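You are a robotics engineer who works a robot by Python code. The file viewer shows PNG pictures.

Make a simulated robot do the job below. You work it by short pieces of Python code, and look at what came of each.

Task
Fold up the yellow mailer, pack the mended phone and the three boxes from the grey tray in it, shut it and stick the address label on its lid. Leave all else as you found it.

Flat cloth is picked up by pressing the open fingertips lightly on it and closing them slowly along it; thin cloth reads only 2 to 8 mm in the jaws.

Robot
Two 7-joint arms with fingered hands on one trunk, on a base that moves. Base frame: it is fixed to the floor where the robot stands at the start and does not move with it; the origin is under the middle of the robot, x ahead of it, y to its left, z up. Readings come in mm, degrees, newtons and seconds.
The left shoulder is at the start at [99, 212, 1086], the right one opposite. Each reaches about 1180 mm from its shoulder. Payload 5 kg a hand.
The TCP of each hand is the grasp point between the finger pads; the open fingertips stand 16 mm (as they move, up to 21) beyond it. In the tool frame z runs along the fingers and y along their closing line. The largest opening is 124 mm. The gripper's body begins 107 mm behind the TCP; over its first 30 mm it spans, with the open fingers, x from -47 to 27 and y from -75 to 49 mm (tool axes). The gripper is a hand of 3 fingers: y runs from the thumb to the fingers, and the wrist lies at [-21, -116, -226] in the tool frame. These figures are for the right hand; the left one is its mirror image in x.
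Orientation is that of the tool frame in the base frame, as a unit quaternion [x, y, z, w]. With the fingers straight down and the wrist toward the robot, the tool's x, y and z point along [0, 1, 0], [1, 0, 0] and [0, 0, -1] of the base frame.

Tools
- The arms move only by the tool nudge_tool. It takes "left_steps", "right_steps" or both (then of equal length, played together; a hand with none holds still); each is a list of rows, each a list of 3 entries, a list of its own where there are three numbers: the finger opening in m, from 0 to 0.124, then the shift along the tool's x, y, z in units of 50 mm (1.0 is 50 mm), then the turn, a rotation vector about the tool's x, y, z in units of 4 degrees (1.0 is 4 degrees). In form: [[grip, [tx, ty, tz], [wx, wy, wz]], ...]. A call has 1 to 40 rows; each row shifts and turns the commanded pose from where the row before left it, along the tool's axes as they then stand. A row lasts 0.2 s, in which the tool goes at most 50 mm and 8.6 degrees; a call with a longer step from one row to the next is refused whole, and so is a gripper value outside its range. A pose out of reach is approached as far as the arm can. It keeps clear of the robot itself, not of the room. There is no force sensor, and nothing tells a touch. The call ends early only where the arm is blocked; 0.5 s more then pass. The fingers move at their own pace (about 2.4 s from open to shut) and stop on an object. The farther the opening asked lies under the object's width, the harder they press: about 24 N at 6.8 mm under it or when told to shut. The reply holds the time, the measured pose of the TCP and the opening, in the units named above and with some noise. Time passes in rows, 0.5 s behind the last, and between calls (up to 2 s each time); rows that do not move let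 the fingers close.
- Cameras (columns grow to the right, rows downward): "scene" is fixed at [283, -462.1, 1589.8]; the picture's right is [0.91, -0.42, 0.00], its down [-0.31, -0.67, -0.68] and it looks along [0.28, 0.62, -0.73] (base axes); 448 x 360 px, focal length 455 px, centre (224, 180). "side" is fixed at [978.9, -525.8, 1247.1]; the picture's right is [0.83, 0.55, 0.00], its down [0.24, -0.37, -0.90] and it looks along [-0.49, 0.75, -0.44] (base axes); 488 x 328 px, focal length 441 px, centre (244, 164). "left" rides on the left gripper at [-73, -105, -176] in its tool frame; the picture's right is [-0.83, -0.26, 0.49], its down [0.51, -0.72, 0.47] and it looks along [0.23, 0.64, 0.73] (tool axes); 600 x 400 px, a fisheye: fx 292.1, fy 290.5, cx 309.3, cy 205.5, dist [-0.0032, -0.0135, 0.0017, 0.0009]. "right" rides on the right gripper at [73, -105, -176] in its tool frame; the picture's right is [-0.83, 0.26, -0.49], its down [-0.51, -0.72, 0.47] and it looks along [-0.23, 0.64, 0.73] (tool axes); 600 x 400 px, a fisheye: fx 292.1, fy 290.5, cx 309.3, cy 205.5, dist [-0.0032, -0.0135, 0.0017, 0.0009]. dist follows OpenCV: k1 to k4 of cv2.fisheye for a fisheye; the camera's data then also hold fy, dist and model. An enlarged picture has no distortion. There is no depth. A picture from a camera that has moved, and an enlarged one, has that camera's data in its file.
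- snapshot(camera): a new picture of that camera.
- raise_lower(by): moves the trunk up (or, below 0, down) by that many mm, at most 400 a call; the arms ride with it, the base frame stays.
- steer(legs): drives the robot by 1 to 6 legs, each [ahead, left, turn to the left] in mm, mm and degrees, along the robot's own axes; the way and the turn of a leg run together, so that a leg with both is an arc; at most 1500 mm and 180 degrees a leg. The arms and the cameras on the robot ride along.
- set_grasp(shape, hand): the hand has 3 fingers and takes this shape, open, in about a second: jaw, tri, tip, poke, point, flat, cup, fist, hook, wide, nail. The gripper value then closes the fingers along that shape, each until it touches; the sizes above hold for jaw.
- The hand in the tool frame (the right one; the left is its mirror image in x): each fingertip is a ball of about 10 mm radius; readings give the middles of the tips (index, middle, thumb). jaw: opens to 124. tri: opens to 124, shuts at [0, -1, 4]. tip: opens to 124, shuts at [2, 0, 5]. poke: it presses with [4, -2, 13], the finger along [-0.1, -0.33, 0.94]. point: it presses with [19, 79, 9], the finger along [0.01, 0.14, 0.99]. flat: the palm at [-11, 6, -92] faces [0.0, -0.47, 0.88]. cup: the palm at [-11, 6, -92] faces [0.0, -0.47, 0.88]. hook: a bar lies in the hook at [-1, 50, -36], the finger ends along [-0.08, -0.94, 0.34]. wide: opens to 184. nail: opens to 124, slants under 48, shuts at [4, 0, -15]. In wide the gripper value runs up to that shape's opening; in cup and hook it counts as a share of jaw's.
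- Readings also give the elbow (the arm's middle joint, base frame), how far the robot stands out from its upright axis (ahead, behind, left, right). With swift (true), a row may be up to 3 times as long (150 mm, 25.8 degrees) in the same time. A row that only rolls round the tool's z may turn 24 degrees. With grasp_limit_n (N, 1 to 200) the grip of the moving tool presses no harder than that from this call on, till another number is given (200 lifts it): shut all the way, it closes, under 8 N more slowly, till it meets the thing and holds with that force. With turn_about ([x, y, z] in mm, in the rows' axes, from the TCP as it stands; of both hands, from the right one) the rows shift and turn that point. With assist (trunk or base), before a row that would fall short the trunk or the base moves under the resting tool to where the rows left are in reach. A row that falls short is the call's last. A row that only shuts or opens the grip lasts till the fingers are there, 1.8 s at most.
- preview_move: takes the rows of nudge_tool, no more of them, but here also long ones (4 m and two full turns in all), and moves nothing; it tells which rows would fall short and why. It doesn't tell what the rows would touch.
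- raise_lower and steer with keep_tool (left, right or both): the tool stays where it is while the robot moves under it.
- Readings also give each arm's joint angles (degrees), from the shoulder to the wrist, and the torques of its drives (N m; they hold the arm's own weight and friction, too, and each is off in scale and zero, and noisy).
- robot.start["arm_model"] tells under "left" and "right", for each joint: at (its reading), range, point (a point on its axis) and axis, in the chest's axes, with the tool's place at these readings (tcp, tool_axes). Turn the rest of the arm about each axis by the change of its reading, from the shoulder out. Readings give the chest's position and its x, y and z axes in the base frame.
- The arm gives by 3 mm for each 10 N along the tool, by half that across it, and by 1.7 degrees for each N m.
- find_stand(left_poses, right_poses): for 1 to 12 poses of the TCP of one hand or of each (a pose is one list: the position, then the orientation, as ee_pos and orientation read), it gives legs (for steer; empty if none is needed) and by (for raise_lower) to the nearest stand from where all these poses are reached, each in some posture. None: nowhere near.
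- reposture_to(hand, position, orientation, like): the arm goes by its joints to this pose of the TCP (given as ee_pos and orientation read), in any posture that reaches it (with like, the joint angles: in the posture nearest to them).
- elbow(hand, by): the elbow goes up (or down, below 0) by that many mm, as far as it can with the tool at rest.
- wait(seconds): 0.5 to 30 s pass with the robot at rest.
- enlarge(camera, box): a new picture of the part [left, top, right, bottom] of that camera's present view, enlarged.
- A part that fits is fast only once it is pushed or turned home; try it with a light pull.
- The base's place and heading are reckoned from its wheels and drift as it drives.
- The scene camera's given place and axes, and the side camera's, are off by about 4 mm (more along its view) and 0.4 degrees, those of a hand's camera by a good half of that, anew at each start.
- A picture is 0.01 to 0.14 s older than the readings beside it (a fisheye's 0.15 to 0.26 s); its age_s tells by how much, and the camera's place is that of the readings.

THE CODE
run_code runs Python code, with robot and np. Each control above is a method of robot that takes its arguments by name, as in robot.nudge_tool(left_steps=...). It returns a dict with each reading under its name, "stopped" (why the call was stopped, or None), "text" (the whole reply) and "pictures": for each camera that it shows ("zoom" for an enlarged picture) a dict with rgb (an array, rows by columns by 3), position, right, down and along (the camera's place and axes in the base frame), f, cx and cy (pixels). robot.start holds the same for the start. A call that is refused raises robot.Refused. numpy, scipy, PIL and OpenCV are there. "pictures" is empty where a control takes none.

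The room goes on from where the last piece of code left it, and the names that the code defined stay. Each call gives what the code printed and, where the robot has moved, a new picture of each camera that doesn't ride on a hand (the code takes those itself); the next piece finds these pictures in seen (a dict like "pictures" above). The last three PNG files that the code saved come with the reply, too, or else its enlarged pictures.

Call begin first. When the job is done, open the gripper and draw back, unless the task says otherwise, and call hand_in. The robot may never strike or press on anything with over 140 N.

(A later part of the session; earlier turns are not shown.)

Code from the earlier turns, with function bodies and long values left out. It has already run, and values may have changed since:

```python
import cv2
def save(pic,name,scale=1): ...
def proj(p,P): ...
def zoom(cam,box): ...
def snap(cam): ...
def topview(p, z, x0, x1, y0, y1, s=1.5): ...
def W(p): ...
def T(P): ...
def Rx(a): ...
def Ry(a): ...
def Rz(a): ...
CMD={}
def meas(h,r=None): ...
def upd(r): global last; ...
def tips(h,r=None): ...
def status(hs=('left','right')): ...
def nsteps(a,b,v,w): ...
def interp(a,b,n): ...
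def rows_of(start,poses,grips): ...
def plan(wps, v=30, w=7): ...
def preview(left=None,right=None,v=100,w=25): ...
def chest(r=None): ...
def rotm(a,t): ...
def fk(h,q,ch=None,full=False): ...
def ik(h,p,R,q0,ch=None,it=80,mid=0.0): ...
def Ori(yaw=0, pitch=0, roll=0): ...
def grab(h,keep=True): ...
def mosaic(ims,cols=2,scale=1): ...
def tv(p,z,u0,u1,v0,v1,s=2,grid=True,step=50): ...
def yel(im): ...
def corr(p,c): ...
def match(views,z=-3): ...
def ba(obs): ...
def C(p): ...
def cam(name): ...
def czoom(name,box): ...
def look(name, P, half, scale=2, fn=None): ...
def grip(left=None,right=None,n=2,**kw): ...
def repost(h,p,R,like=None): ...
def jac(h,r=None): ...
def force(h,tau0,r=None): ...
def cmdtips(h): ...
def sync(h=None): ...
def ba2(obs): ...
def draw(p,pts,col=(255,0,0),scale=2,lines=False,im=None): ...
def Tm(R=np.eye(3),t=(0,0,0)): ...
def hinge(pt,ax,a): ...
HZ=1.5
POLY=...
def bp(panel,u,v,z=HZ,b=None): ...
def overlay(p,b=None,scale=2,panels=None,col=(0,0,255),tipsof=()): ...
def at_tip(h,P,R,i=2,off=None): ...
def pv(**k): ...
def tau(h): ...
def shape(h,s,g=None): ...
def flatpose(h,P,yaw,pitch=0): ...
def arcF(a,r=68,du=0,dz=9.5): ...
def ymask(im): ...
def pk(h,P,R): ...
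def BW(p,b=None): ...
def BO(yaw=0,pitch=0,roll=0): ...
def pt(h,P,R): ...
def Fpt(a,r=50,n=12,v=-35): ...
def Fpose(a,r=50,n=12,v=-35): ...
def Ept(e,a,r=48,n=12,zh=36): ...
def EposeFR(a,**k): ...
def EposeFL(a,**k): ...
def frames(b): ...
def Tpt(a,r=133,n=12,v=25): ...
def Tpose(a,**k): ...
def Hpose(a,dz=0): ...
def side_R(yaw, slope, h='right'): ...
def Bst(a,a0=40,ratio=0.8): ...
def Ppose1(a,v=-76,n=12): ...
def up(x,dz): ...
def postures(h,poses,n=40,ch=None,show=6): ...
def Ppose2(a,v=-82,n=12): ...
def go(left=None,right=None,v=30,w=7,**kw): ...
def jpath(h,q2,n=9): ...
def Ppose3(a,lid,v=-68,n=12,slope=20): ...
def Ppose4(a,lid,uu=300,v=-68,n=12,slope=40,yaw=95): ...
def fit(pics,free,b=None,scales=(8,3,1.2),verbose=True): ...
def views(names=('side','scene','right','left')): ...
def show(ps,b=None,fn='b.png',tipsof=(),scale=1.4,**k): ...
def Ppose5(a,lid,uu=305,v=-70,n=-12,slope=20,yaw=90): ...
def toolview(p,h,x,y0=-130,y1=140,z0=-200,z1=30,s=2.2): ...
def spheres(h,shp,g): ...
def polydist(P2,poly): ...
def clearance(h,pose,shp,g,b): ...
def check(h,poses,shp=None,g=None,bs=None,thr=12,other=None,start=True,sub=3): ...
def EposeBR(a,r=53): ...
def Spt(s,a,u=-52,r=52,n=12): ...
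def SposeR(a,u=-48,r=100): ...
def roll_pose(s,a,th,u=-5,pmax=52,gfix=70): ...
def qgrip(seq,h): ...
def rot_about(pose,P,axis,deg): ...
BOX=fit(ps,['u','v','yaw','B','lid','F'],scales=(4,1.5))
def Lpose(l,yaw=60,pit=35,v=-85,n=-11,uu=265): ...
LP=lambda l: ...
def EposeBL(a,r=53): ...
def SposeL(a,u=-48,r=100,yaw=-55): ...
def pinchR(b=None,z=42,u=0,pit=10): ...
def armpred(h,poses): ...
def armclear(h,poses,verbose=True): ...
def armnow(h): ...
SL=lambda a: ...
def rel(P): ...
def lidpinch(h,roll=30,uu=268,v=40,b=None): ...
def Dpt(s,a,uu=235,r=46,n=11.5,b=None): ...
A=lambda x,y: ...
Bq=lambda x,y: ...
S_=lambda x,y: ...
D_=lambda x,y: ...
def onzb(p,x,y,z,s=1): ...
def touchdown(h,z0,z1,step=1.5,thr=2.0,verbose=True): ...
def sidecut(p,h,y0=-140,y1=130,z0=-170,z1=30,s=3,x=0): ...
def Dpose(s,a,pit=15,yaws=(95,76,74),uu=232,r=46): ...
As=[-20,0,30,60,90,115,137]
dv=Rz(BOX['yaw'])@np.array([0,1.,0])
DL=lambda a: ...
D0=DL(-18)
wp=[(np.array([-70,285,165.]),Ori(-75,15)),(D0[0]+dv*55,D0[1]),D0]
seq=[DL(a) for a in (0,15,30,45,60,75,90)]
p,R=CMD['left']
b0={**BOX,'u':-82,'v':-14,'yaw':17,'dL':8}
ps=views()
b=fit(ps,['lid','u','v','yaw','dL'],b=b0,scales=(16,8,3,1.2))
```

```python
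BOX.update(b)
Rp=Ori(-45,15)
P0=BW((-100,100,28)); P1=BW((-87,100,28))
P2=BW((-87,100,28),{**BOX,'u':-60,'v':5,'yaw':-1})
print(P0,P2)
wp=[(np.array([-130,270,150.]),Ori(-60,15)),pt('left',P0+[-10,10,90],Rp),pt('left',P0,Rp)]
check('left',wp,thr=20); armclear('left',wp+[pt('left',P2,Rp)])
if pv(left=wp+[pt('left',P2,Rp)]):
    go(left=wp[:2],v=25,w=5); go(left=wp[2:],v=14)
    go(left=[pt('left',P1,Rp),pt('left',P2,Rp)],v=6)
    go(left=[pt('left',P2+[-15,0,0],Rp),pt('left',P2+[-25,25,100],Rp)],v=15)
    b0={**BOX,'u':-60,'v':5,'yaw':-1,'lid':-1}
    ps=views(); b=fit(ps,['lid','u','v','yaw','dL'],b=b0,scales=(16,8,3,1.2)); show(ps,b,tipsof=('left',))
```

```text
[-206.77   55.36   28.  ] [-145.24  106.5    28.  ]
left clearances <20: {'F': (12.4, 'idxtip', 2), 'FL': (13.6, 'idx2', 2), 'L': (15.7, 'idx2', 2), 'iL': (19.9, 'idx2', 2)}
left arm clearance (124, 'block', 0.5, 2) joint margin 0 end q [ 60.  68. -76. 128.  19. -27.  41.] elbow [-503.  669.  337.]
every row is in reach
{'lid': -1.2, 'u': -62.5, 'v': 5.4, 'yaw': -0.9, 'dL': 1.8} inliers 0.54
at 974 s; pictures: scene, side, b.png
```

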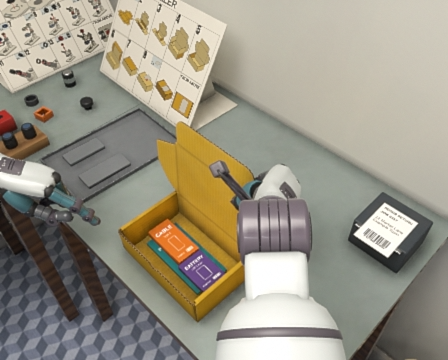

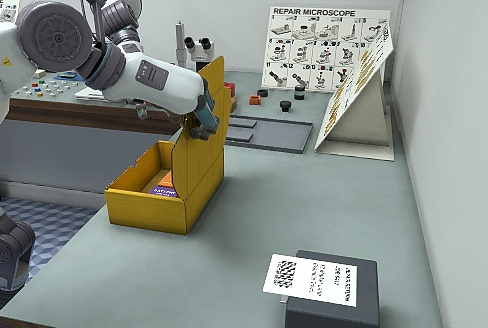

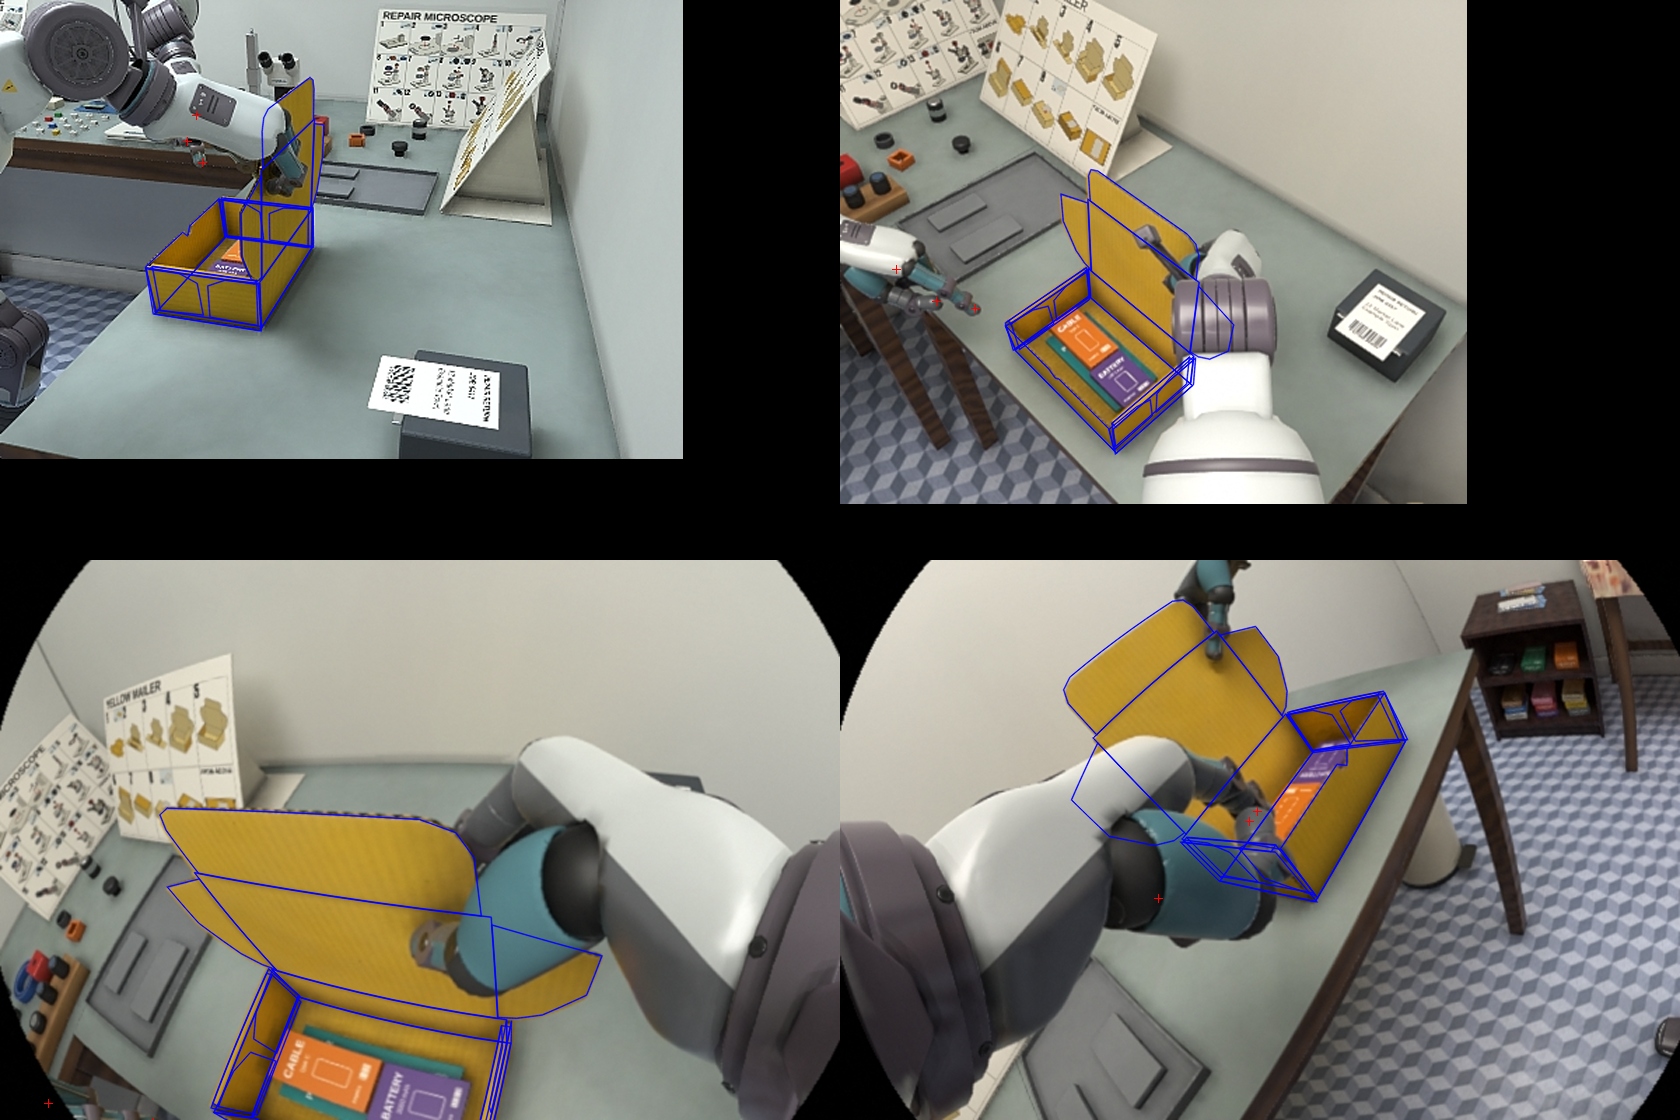

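```python
BOX.update(b); BOX['dL']=3
for roll,uu,v in [(10,276,-75),(20,276,-75),(10,274,-60)]:
    PR=lidpinch('right',roll,uu=uu,v=v)
    print(roll,uu,v,PR[0].round())
    check('right',[PR]*3,'jaw',0.003,thr=20,start=False,bs=[{**BOX,'dL':a} for a in (90,120,138)],other=(DL(138),'point',0))
    postures('right',[PR,lidpinch('right',roll,uu=uu,v=v,b={**BOX,'lid':-22})],n=8,show=2)
    check('left',[DL(a) for a in As],'point',0,bs=[{**BOX,'dL':max(a,0)} for a in As],start=False,thr=40,other=(PR,'jaw',0.003))
```

```text
10 276 -75 [ 23.  78. 207.]
right clearances <20: {'lid': (-0.1, 'idxtip', 0), 'tuck': (3.4, 'thb2', 0), 'dL': (0.9, 'thbtip', 2), 'otherhand': (19.6, 'thbtip/idx1', 2)}
margin 36 [100.  31. -84. 108.  48. -77.  84.] [103.  25. -83.  86.  73. -79.  67.] elbow [-220. -401.  417.] [-194. -350.  433.]
margin 36 [ 119.   30. -106.  108. -125.   64.  -85.] [ 113.   24.  -98.   86.  -98.   69. -110.] elbow [-208. -391.  539.] [-188. -349.  503.]
left clearances <40: {'lid': (28.4, 'idxtip', 6), 'dL': (-0.5, 'idxtip', 5), 'otherhand': (20.3, 'idx1/thbtip', 6), 'tuck': (35.3, 'idx1', 6)}
20 276 -75 [ 23.  78. 207.]
right clearances <20: {'lid': (-0.1, 'idxtip', 0), 'tuck': (3.5, 'thb2', 2), 'dL': (1.0, 'thbtip', 2), 'otherhand': (19.6, 'thbtip/idx1', 0)}
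margin 34 [ 105.   36.  -91.  110. -130.   63.  -88.] [ 107.   29.  -90.   89. -100.   66. -108.] elbow [-233. -434.  448.] [-205. -384.  459.]
margin 34 [ 91.  34. -74. 110.  46. -73.  83.] [ 96.  28. -75.  89.  71. -75.  70.] elbow [-250. -424.  360.] [-215. -376.  389.]
left clearances <40: {'lid': (28.4, 'idxtip', 6), 'dL': (-0.5, 'idxtip', 5), 'otherhand': (20.4, 'idx1/thbtip', 6), 'tuck': (35.3, 'idx1', 6)}
10 274 -60 [ 22.  63. 205.]
right clearances <20: {'lid': (-0.1, 'idxtip', 0), 'tuck': (3.7, 'thb2', 0), 'dL': (10.7, 'thbtip', 2)}
margin 35 [101.  33. -85. 109.  48. -76.  83.] [103.  26. -84.  87.  73. -78.  67.] elbow [-227. -414.  420.] [-199. -362.  434.]
margin 35 [ 113.   33. -100.  109. -127.   68.  -89.] [ 111.   26.  -96.   87.  -99.   70. -111.] elbow [-217. -411.  502.] [-194. -363.  490.]
left clearances <40: {'lid': (28.4, 'idxtip', 6), 'dL': (-0.5, 'idxtip', 5), 'tuck': (35.3, 'idx1', 6), 'otherhand': (27.4, 'idx2/thbtip', 6)}
at 974 s; pictures: none, as the robot has not moved
```

```python
grip(right=0.012,n=3)
go(right=[lidpinch('right',40,uu=268,v=72,b={**BOX,'lid':l}) for l in (-6,-12,-18)],v=8,w=3)
grip(right=0.04,n=3)
BOX['lid']=-19
p,R=CMD['right']
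LPR=lambda l: lidpinch('right',10,uu=274,v=-64,b={**BOX,'lid':l})
Q=LPR(-19)
wp=[(p-R[:,2]*100+[0,0,25],R),(Q[0]-Q[1][:,2]*115,Q[1])]
check('right',wp+[Q],thr=15)
if pv(right=wp+[Q]+[LPR(0)]):
    go(right=wp,v=20,w=5)
    ps=views(); b=fit(ps,['lid','u','v','yaw','dL']); show(ps,b,tipsof=('right',))
```

```text
right clearances <15: {'lid': (13.6, 'midtip', 0), 'tuck': (10.7, 'idxtip', 0), 'dR': (14.5, 'midtip', 0)}
every row is in reach
{'lid': -12.2, 'u': -61.9, 'v': 4.3, 'yaw': -0.8, 'dL': 2.2} inliers 0.55
at 982 s; pictures: scene, side, b.png
```

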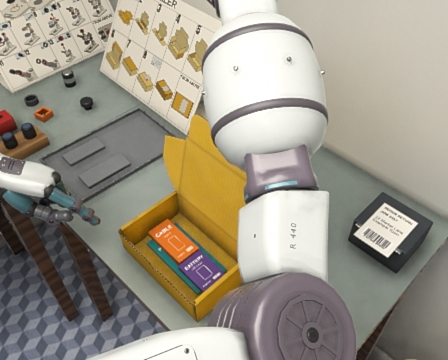

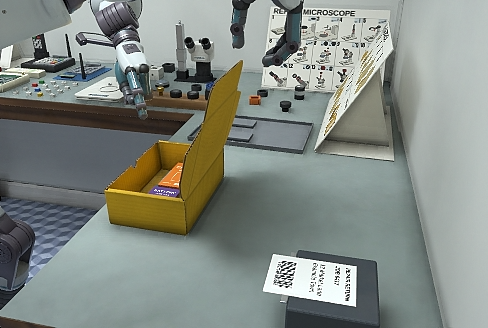

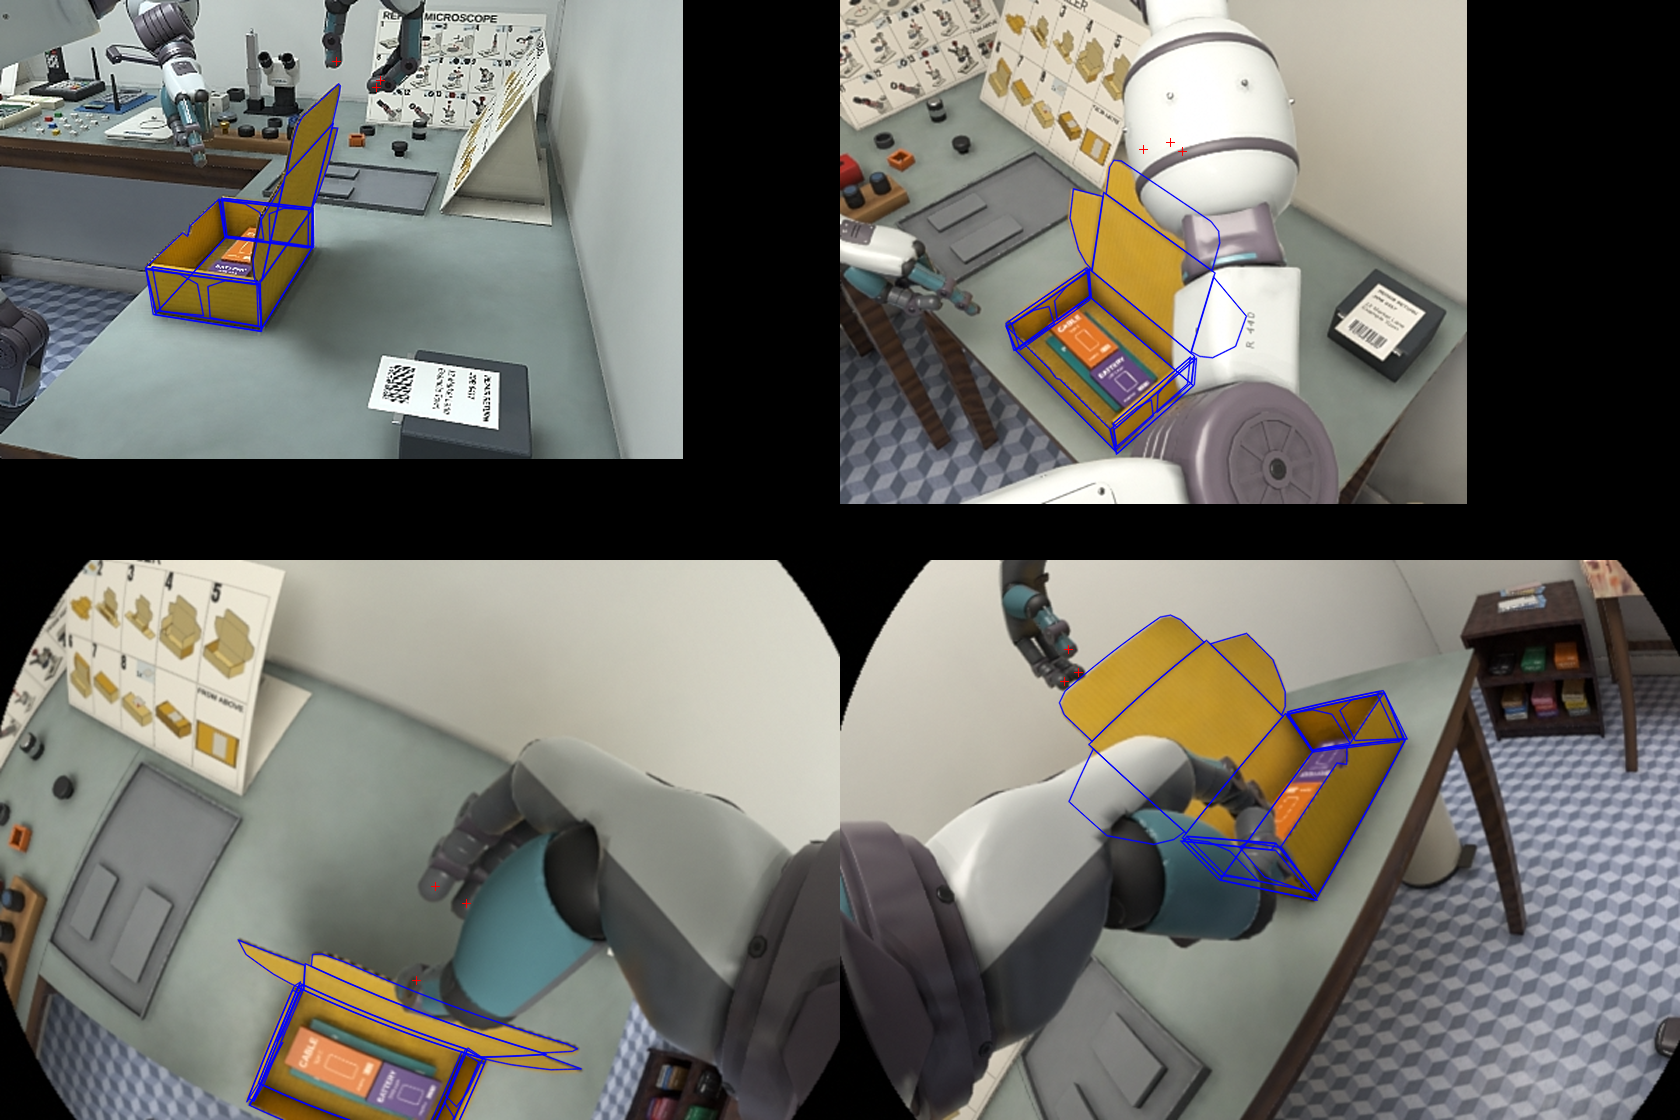

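```python
BOX.update(b)
Q=LPR(BOX['lid'])
wp=[(Q[0]-Q[1][:,2]*110,Q[1]),Q]
check('right',wp,thr=15)
go(right=wp,v=14,w=3)
grip(right=0.010,n=3)
go(right=[LPR(l) for l in (-7,-3,1)],v=6,w=3); r=grip(right=0.0,n=3,grasp_limit_n=200); print(r['right_grip_width'])
t0=tau('right'); Qp=CMD['right']
for dz in (2,4,6):
    go(right=[up(Qp,-dz)],v=2); f=force('right',t0); print(dz,f.round(1),(meas('right')[0]-CMD['right'][0]).round(1))
    if f[2]>9: break
BOX['lid']=1
ps=views(); b=fit(ps,['lid','u','v','yaw','dL']); show(ps,b,tipsof=('right',))
```

```text
right clearances <15: {}
2.1
2 [-3.5  0.3  3. ] [-1.9 -1.3  0.9]
4 [-1.8  0.9  8.3] [-2.9 -2.2  2.6]
6 [-5.8 -2.3 10.8] [-1.8 -1.2  5.1]
{'lid': 1.4, 'u': -61.2, 'v': 6.8, 'yaw': -0.8, 'dL': 2.1} inliers 0.53
at 992 s; pictures: scene, side, b.png
```

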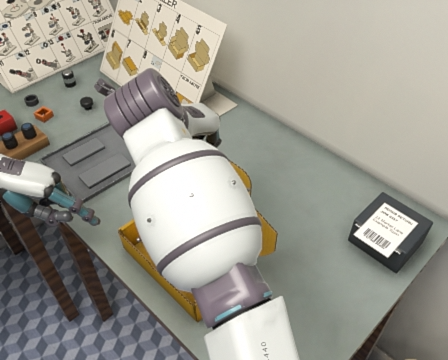

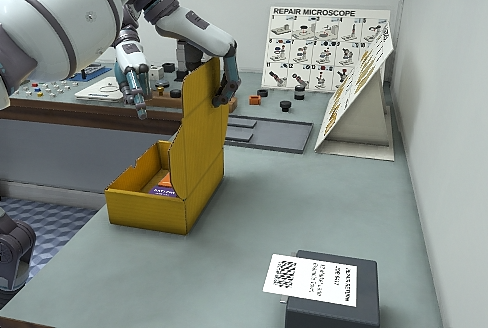

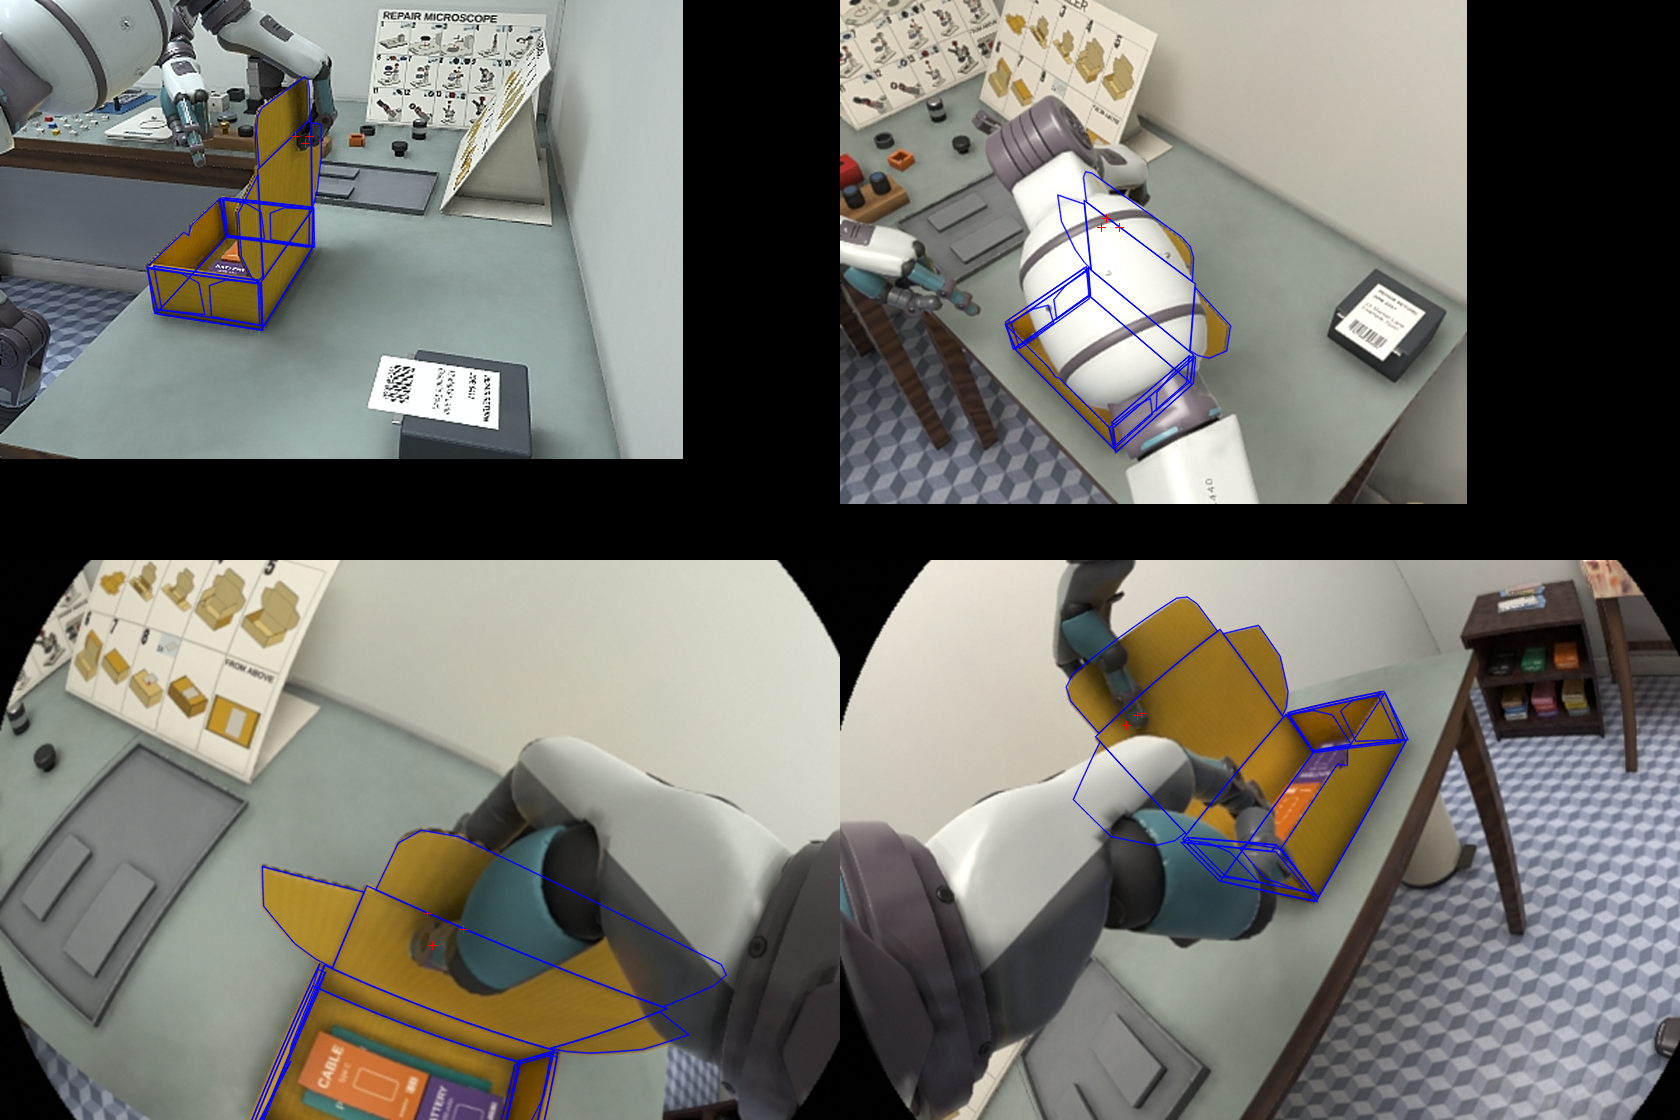

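```python
BOX.update(b)
du=Rz(BOX['yaw'])@np.array([1.,0,0]); dv=Rz(BOX['yaw'])@np.array([0,1.,0])
DL=lambda a: Dpose('L',a,20,(95,78,74),r=48)
D0=DL(-18)
wp=[(np.array([-100,300,160.]),Ori(-70,15)),(D0[0]+dv*55,D0[1]),D0]
check('left',wp,thr=25); armclear('left',wp)
seq=[DL(a) for a in (0,15,30,45,55)]
if pv(left=wp+seq+[DL(90),DL(115),DL(138)]):
    go(left=wp[:2],v=25,w=5); go(left=wp[2:],v=12); go(left=seq,v=6); status()
    BOX['dL']=55
    ps=views(('side','right')); show(ps,tipsof=('left',))
```

```text
left clearances <25: {'dL': (16.4, 'idxtip', 2)}
left arm clearance (124, 'card3', 1, 2) joint margin 9 end q [ 89.  45. -72.  71. 131. -71. -85.] elbow [-303.  556.  359.]
every row is in reach
left pos [ -0.62 222.15 131.3 ] err [ 0.62  0.37 -2.16] rerr [-0.02  0.14  0.23] grip 118.8 point
   joints [82.7, 56.5, -71.1, 91.5, 127.3, -55.0, -72.9] elbow [-378.  619.  366.]
right pos [ 15.15  64.46 203.4 ] err [-2.6  -2.03  4.02] rerr [ 0.06 -0.3  -0.09] grip 2.6 jaw
   joints [81.0, 28.4, -61.3, 111.7, 35.4, -89.2, 70.8] elbow [-258. -383.  283.]
at 1000 s; pictures: scene, side, b.png
```

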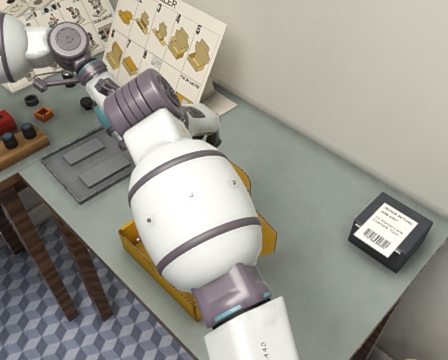

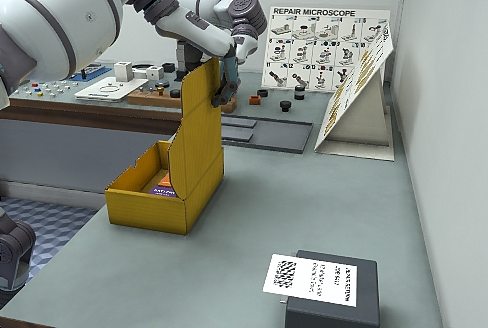

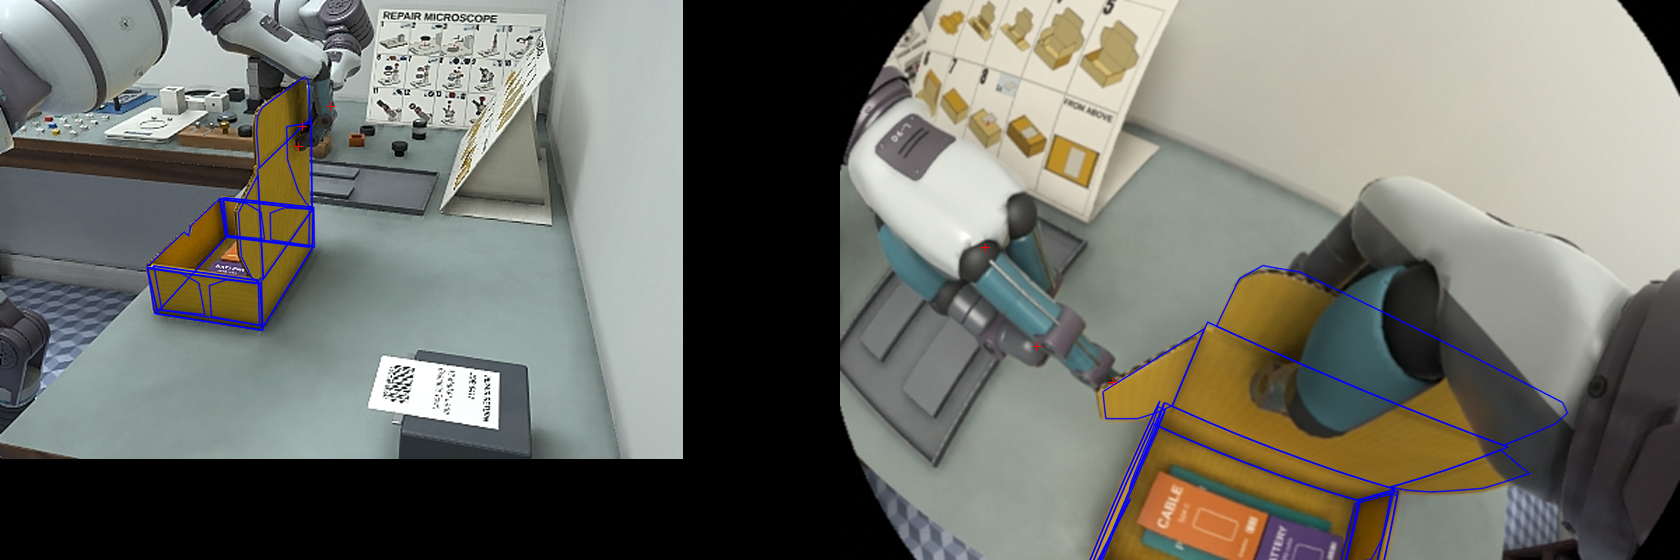

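```python
def flapview(s,camn,angs=(80,90,100),half=60,scale=1.4):
    sg=1 if s=='L' else -1
    z=look(camn,bp('d'+s,225,sg*135,HZ,{**BOX,'d'+s:90}),half)
    im=np.ascontiguousarray(cv2.resize(z['rgb'],None,fx=scale,fy=scale,interpolation=cv2.INTER_CUBIC))
    for a,col in zip(angs,((255,0,0),(0,0,255),(0,160,0),(255,0,255))):
        P=np.array([bp('d'+s,x,y,HZ,{**BOX,'d'+s:a}) for x,y in POLY['d'+s]]); uv=proj(z,W(P))*scale
        cv2.polylines(im,[np.int32(uv*16)],True,col,1,cv2.LINE_AA,4); cv2.putText(im,str(a),tuple(np.int32(uv[4])),0,0.5,col,1)
    return im
go(left=[DL(a) for a in (70,85,100,112,120,126)],v=6)
i1=flapview('L','right',(116,126,136))
go(left=[DL(a) for a in (112,98,85,70,62)],v=9)
i2=flapview('L','right',(70,80,90))
save(mosaic([i1,i2]),'b.png')
```

```text
at 1006 s; pictures: scene, side, b.png
```

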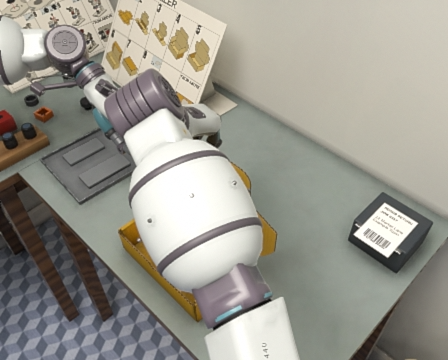

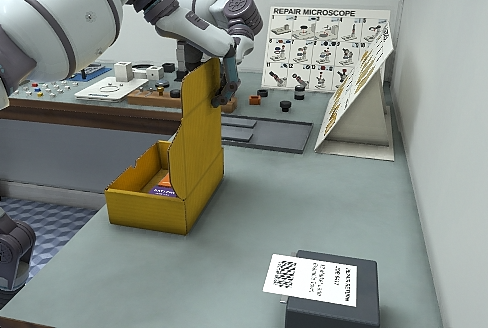

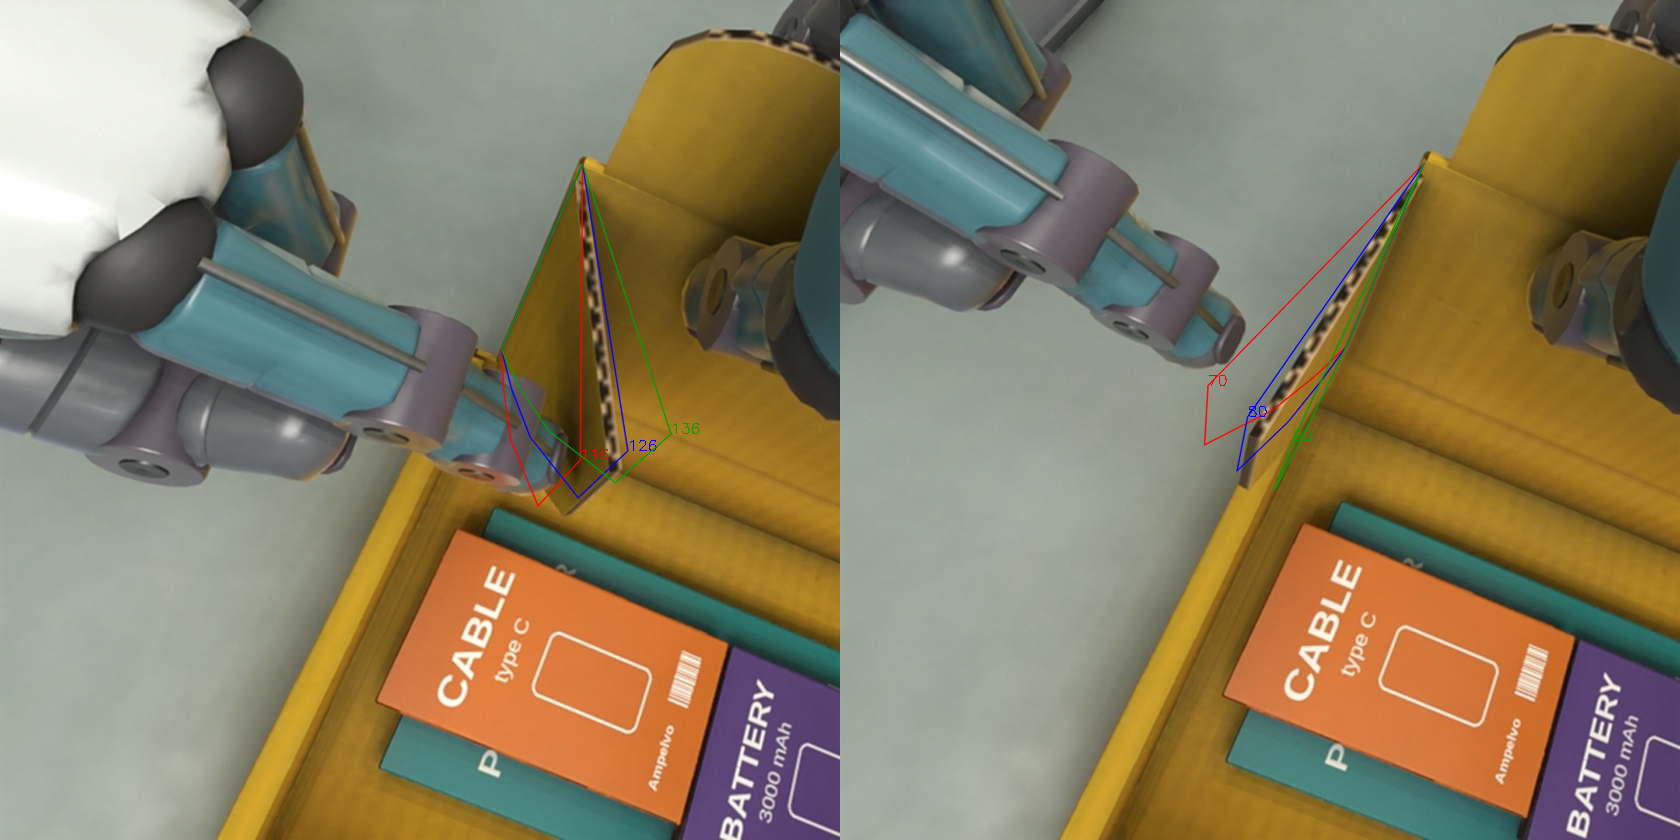

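```python
go(left=[DL(a) for a in (80,100,115,126,130,133)],v=6)
i1=flapview('L','right',(120,130,140))
go(left=[DL(a) for a in (118,100,85,70,62)],v=9)
i2=flapview('L','right',(80,90,100))
save(mosaic([i1,i2]),'b.png')
```

```text
at 1012 s; pictures: scene, side, b.png
```

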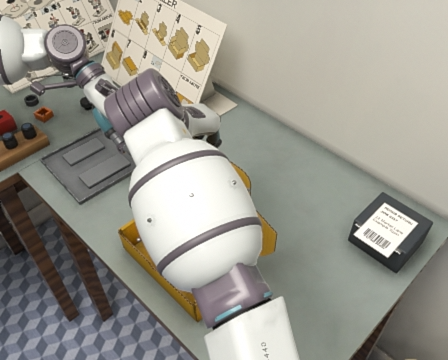

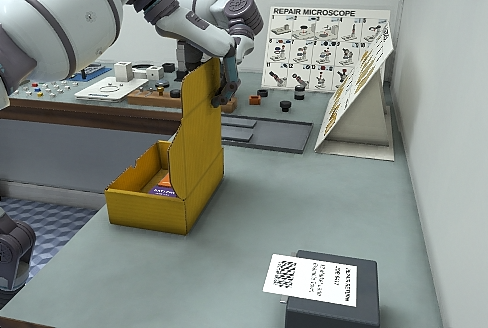

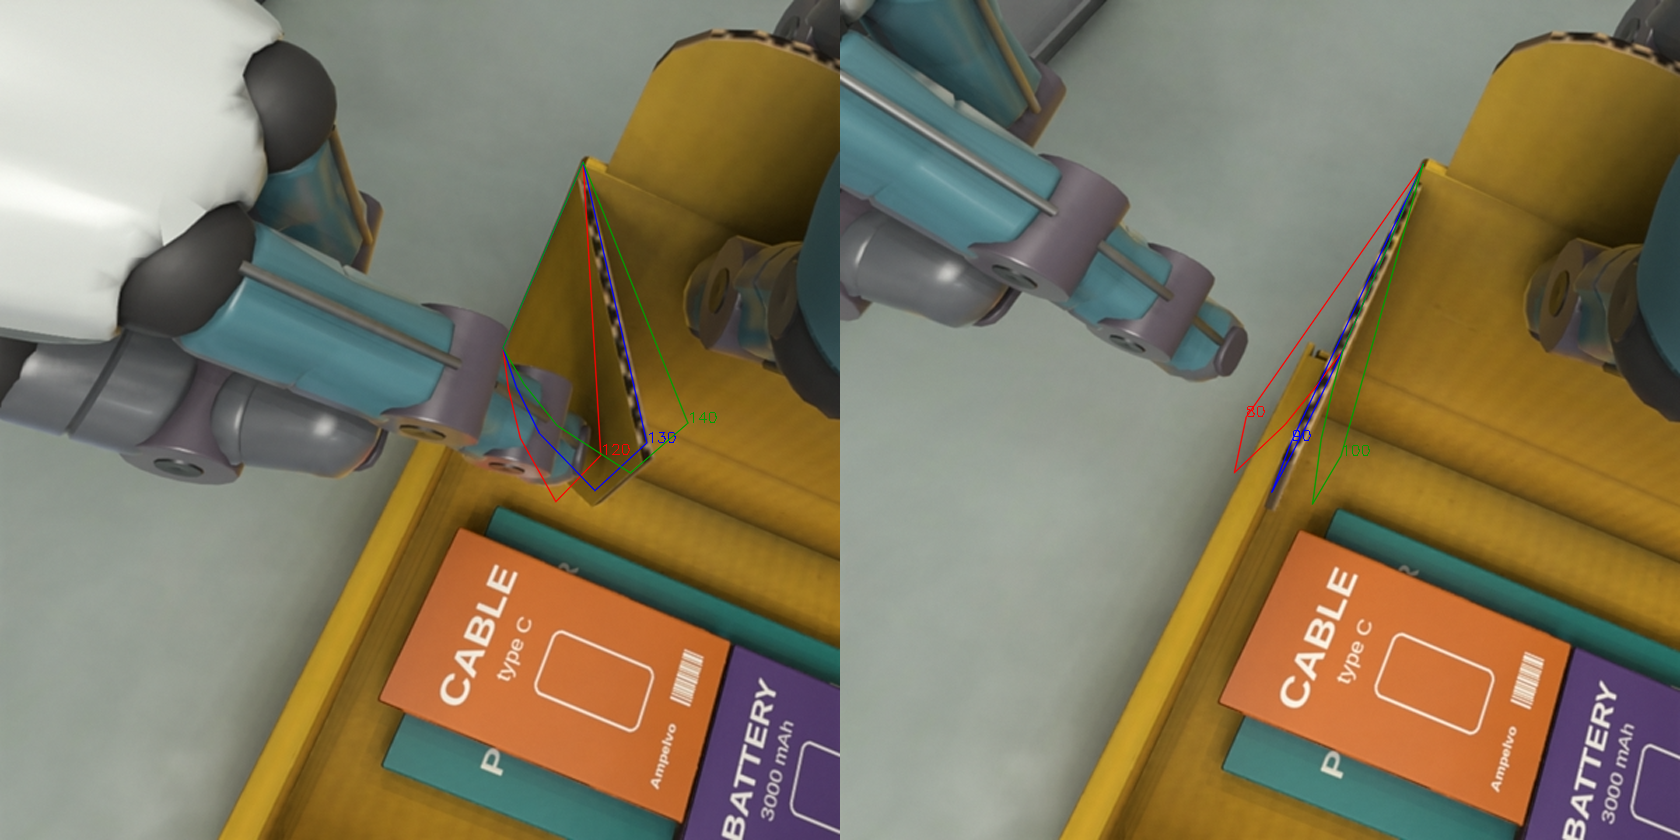

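```python
BOX['dL']=90.5
p,R=CMD['left']
go(left=[(p+dv*40,R),(np.array([-60,340,230.]),Ori(-50,5))],v=20,w=5)
go(right=[Qp],v=3); grip(right=0.012,n=3)
go(right=[LPR(l) for l in (-4,-9)],v=6,w=3); grip(right=0.04,n=3)
p,R=CMD['right']; BOX['lid']=-10
wp=[(p-R[:,2]*110,R),(np.array([-30,-200,320.]),Ori(40,0)),(np.array([-50,-310,200.]),Ori(75,15))]
check('right',wp,thr=15); armclear('right',wp)
if pv(right=wp):
    go(right=wp[:1],v=16); go(right=wp[1:],v=25,w=5)
    shape('right','point'); shape('left','jaw',0.04)
    ps=views(); b=fit(ps,['lid','u','v','yaw']); show(ps,b)
```

```text
right clearances <15: {}
right arm clearance (248, 'table', 0, 0) joint margin 17 end q [ 58.  67. -34. 100. 115. -66. -60.] elbow [-494. -614.  349.]
every row is in reach
right point 0.1 [[18.5, 77.9, -0.2], [-14.4, -8.2, -70.2], [23.0, 37.3, -32.1]]
left jaw 40.4 [[-8.1, 29.0, 4.3], [13.9, 30.5, 4.4], [0.0, -31.6, 4.1]]
{'lid': -5.2, 'u': -60.9, 'v': 6.1, 'yaw': -0.5} inliers 0.57
at 1032 s; pictures: scene, side, b.png
```

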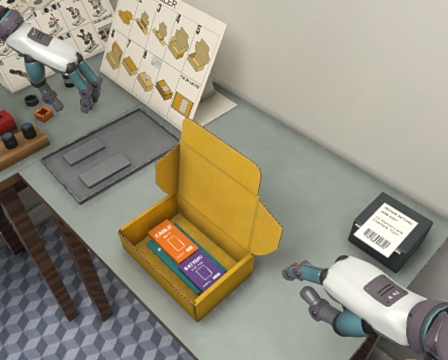

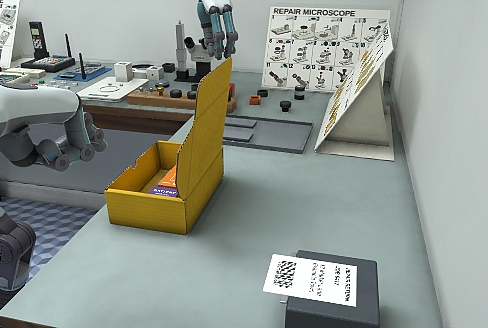

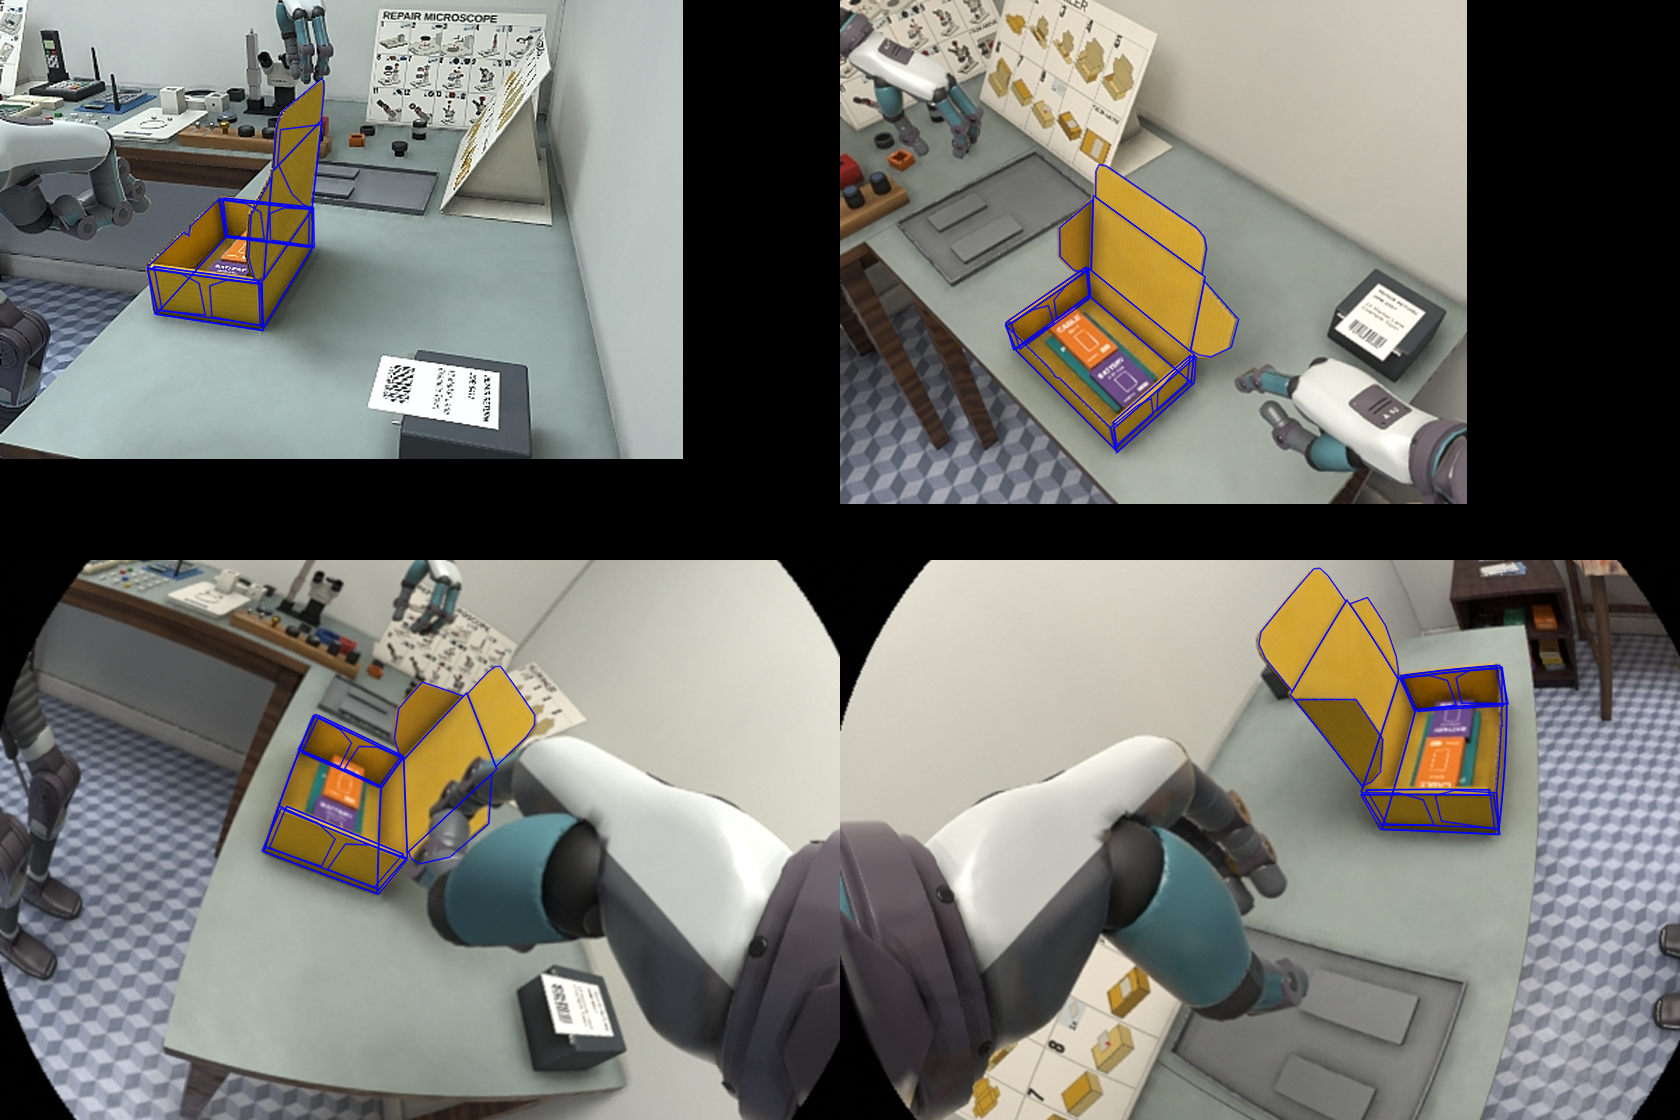

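```python
BOX.update(b)
du=Rz(BOX['yaw'])@np.array([1.,0,0]); dv=Rz(BOX['yaw'])@np.array([0,1.,0])
LPL=lambda l: lidpinch('left',10,uu=274,v=-64,b={**BOX,'lid':l})
Q=LPL(BOX['lid']); print(Q[0])
wp=[(np.array([-10,150,335.]),Ori(-20,0)),(Q[0]-Q[1][:,2]*112,Q[1]),Q]
check('left',wp,thr=15); armclear('left',wp)
if pv(left=wp+[LPL(1)]):
    go(left=wp[:2],v=25,w=5); go(left=wp[2:],v=14)
    grip(left=0.010,n=3)
    go(left=[LPL(l) for l in (-2,1)],v=6,w=3); r=grip(left=0.0,n=3,grasp_limit_n=200); print(r['left_grip_width'])
    t0=tau('left'); Qp=CMD['left']
    for dz in (2,4,6):
        go(left=[up(Qp,-dz)],v=2); f=force('left',t0); print(dz,f.round(1),(meas('left')[0]-CMD['left'][0]).round(1))
        if f[2]>9: break
    BOX['lid']=1
    ps=views(); b=fit(ps,['lid','u','v','yaw']); show(ps,b,tipsof=('left',))
```

```text
[ 31.82 -58.02 204.34]
left clearances <15: {}
left arm clearance (303, 'block', 0, 2) joint margin 23 end q [101.  26. -82. 103.  53. -79.  80.] elbow [-202.  420.  408.]
every row is in reach
1.5
2 [-1.7  2.   3.7] [ 0.3  0.3 -2.3]
4 [-0.6  0.6  7.3] [ 0.4  0.4 -0.5]
6 [-0.2  0.4 11.2] [0.9 0.6 1.7]
{'lid': 1.2, 'u': -61.4, 'v': 5.4, 'yaw': -0.4} inliers 0.5
at 1044 s; pictures: scene, side, b.png
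```

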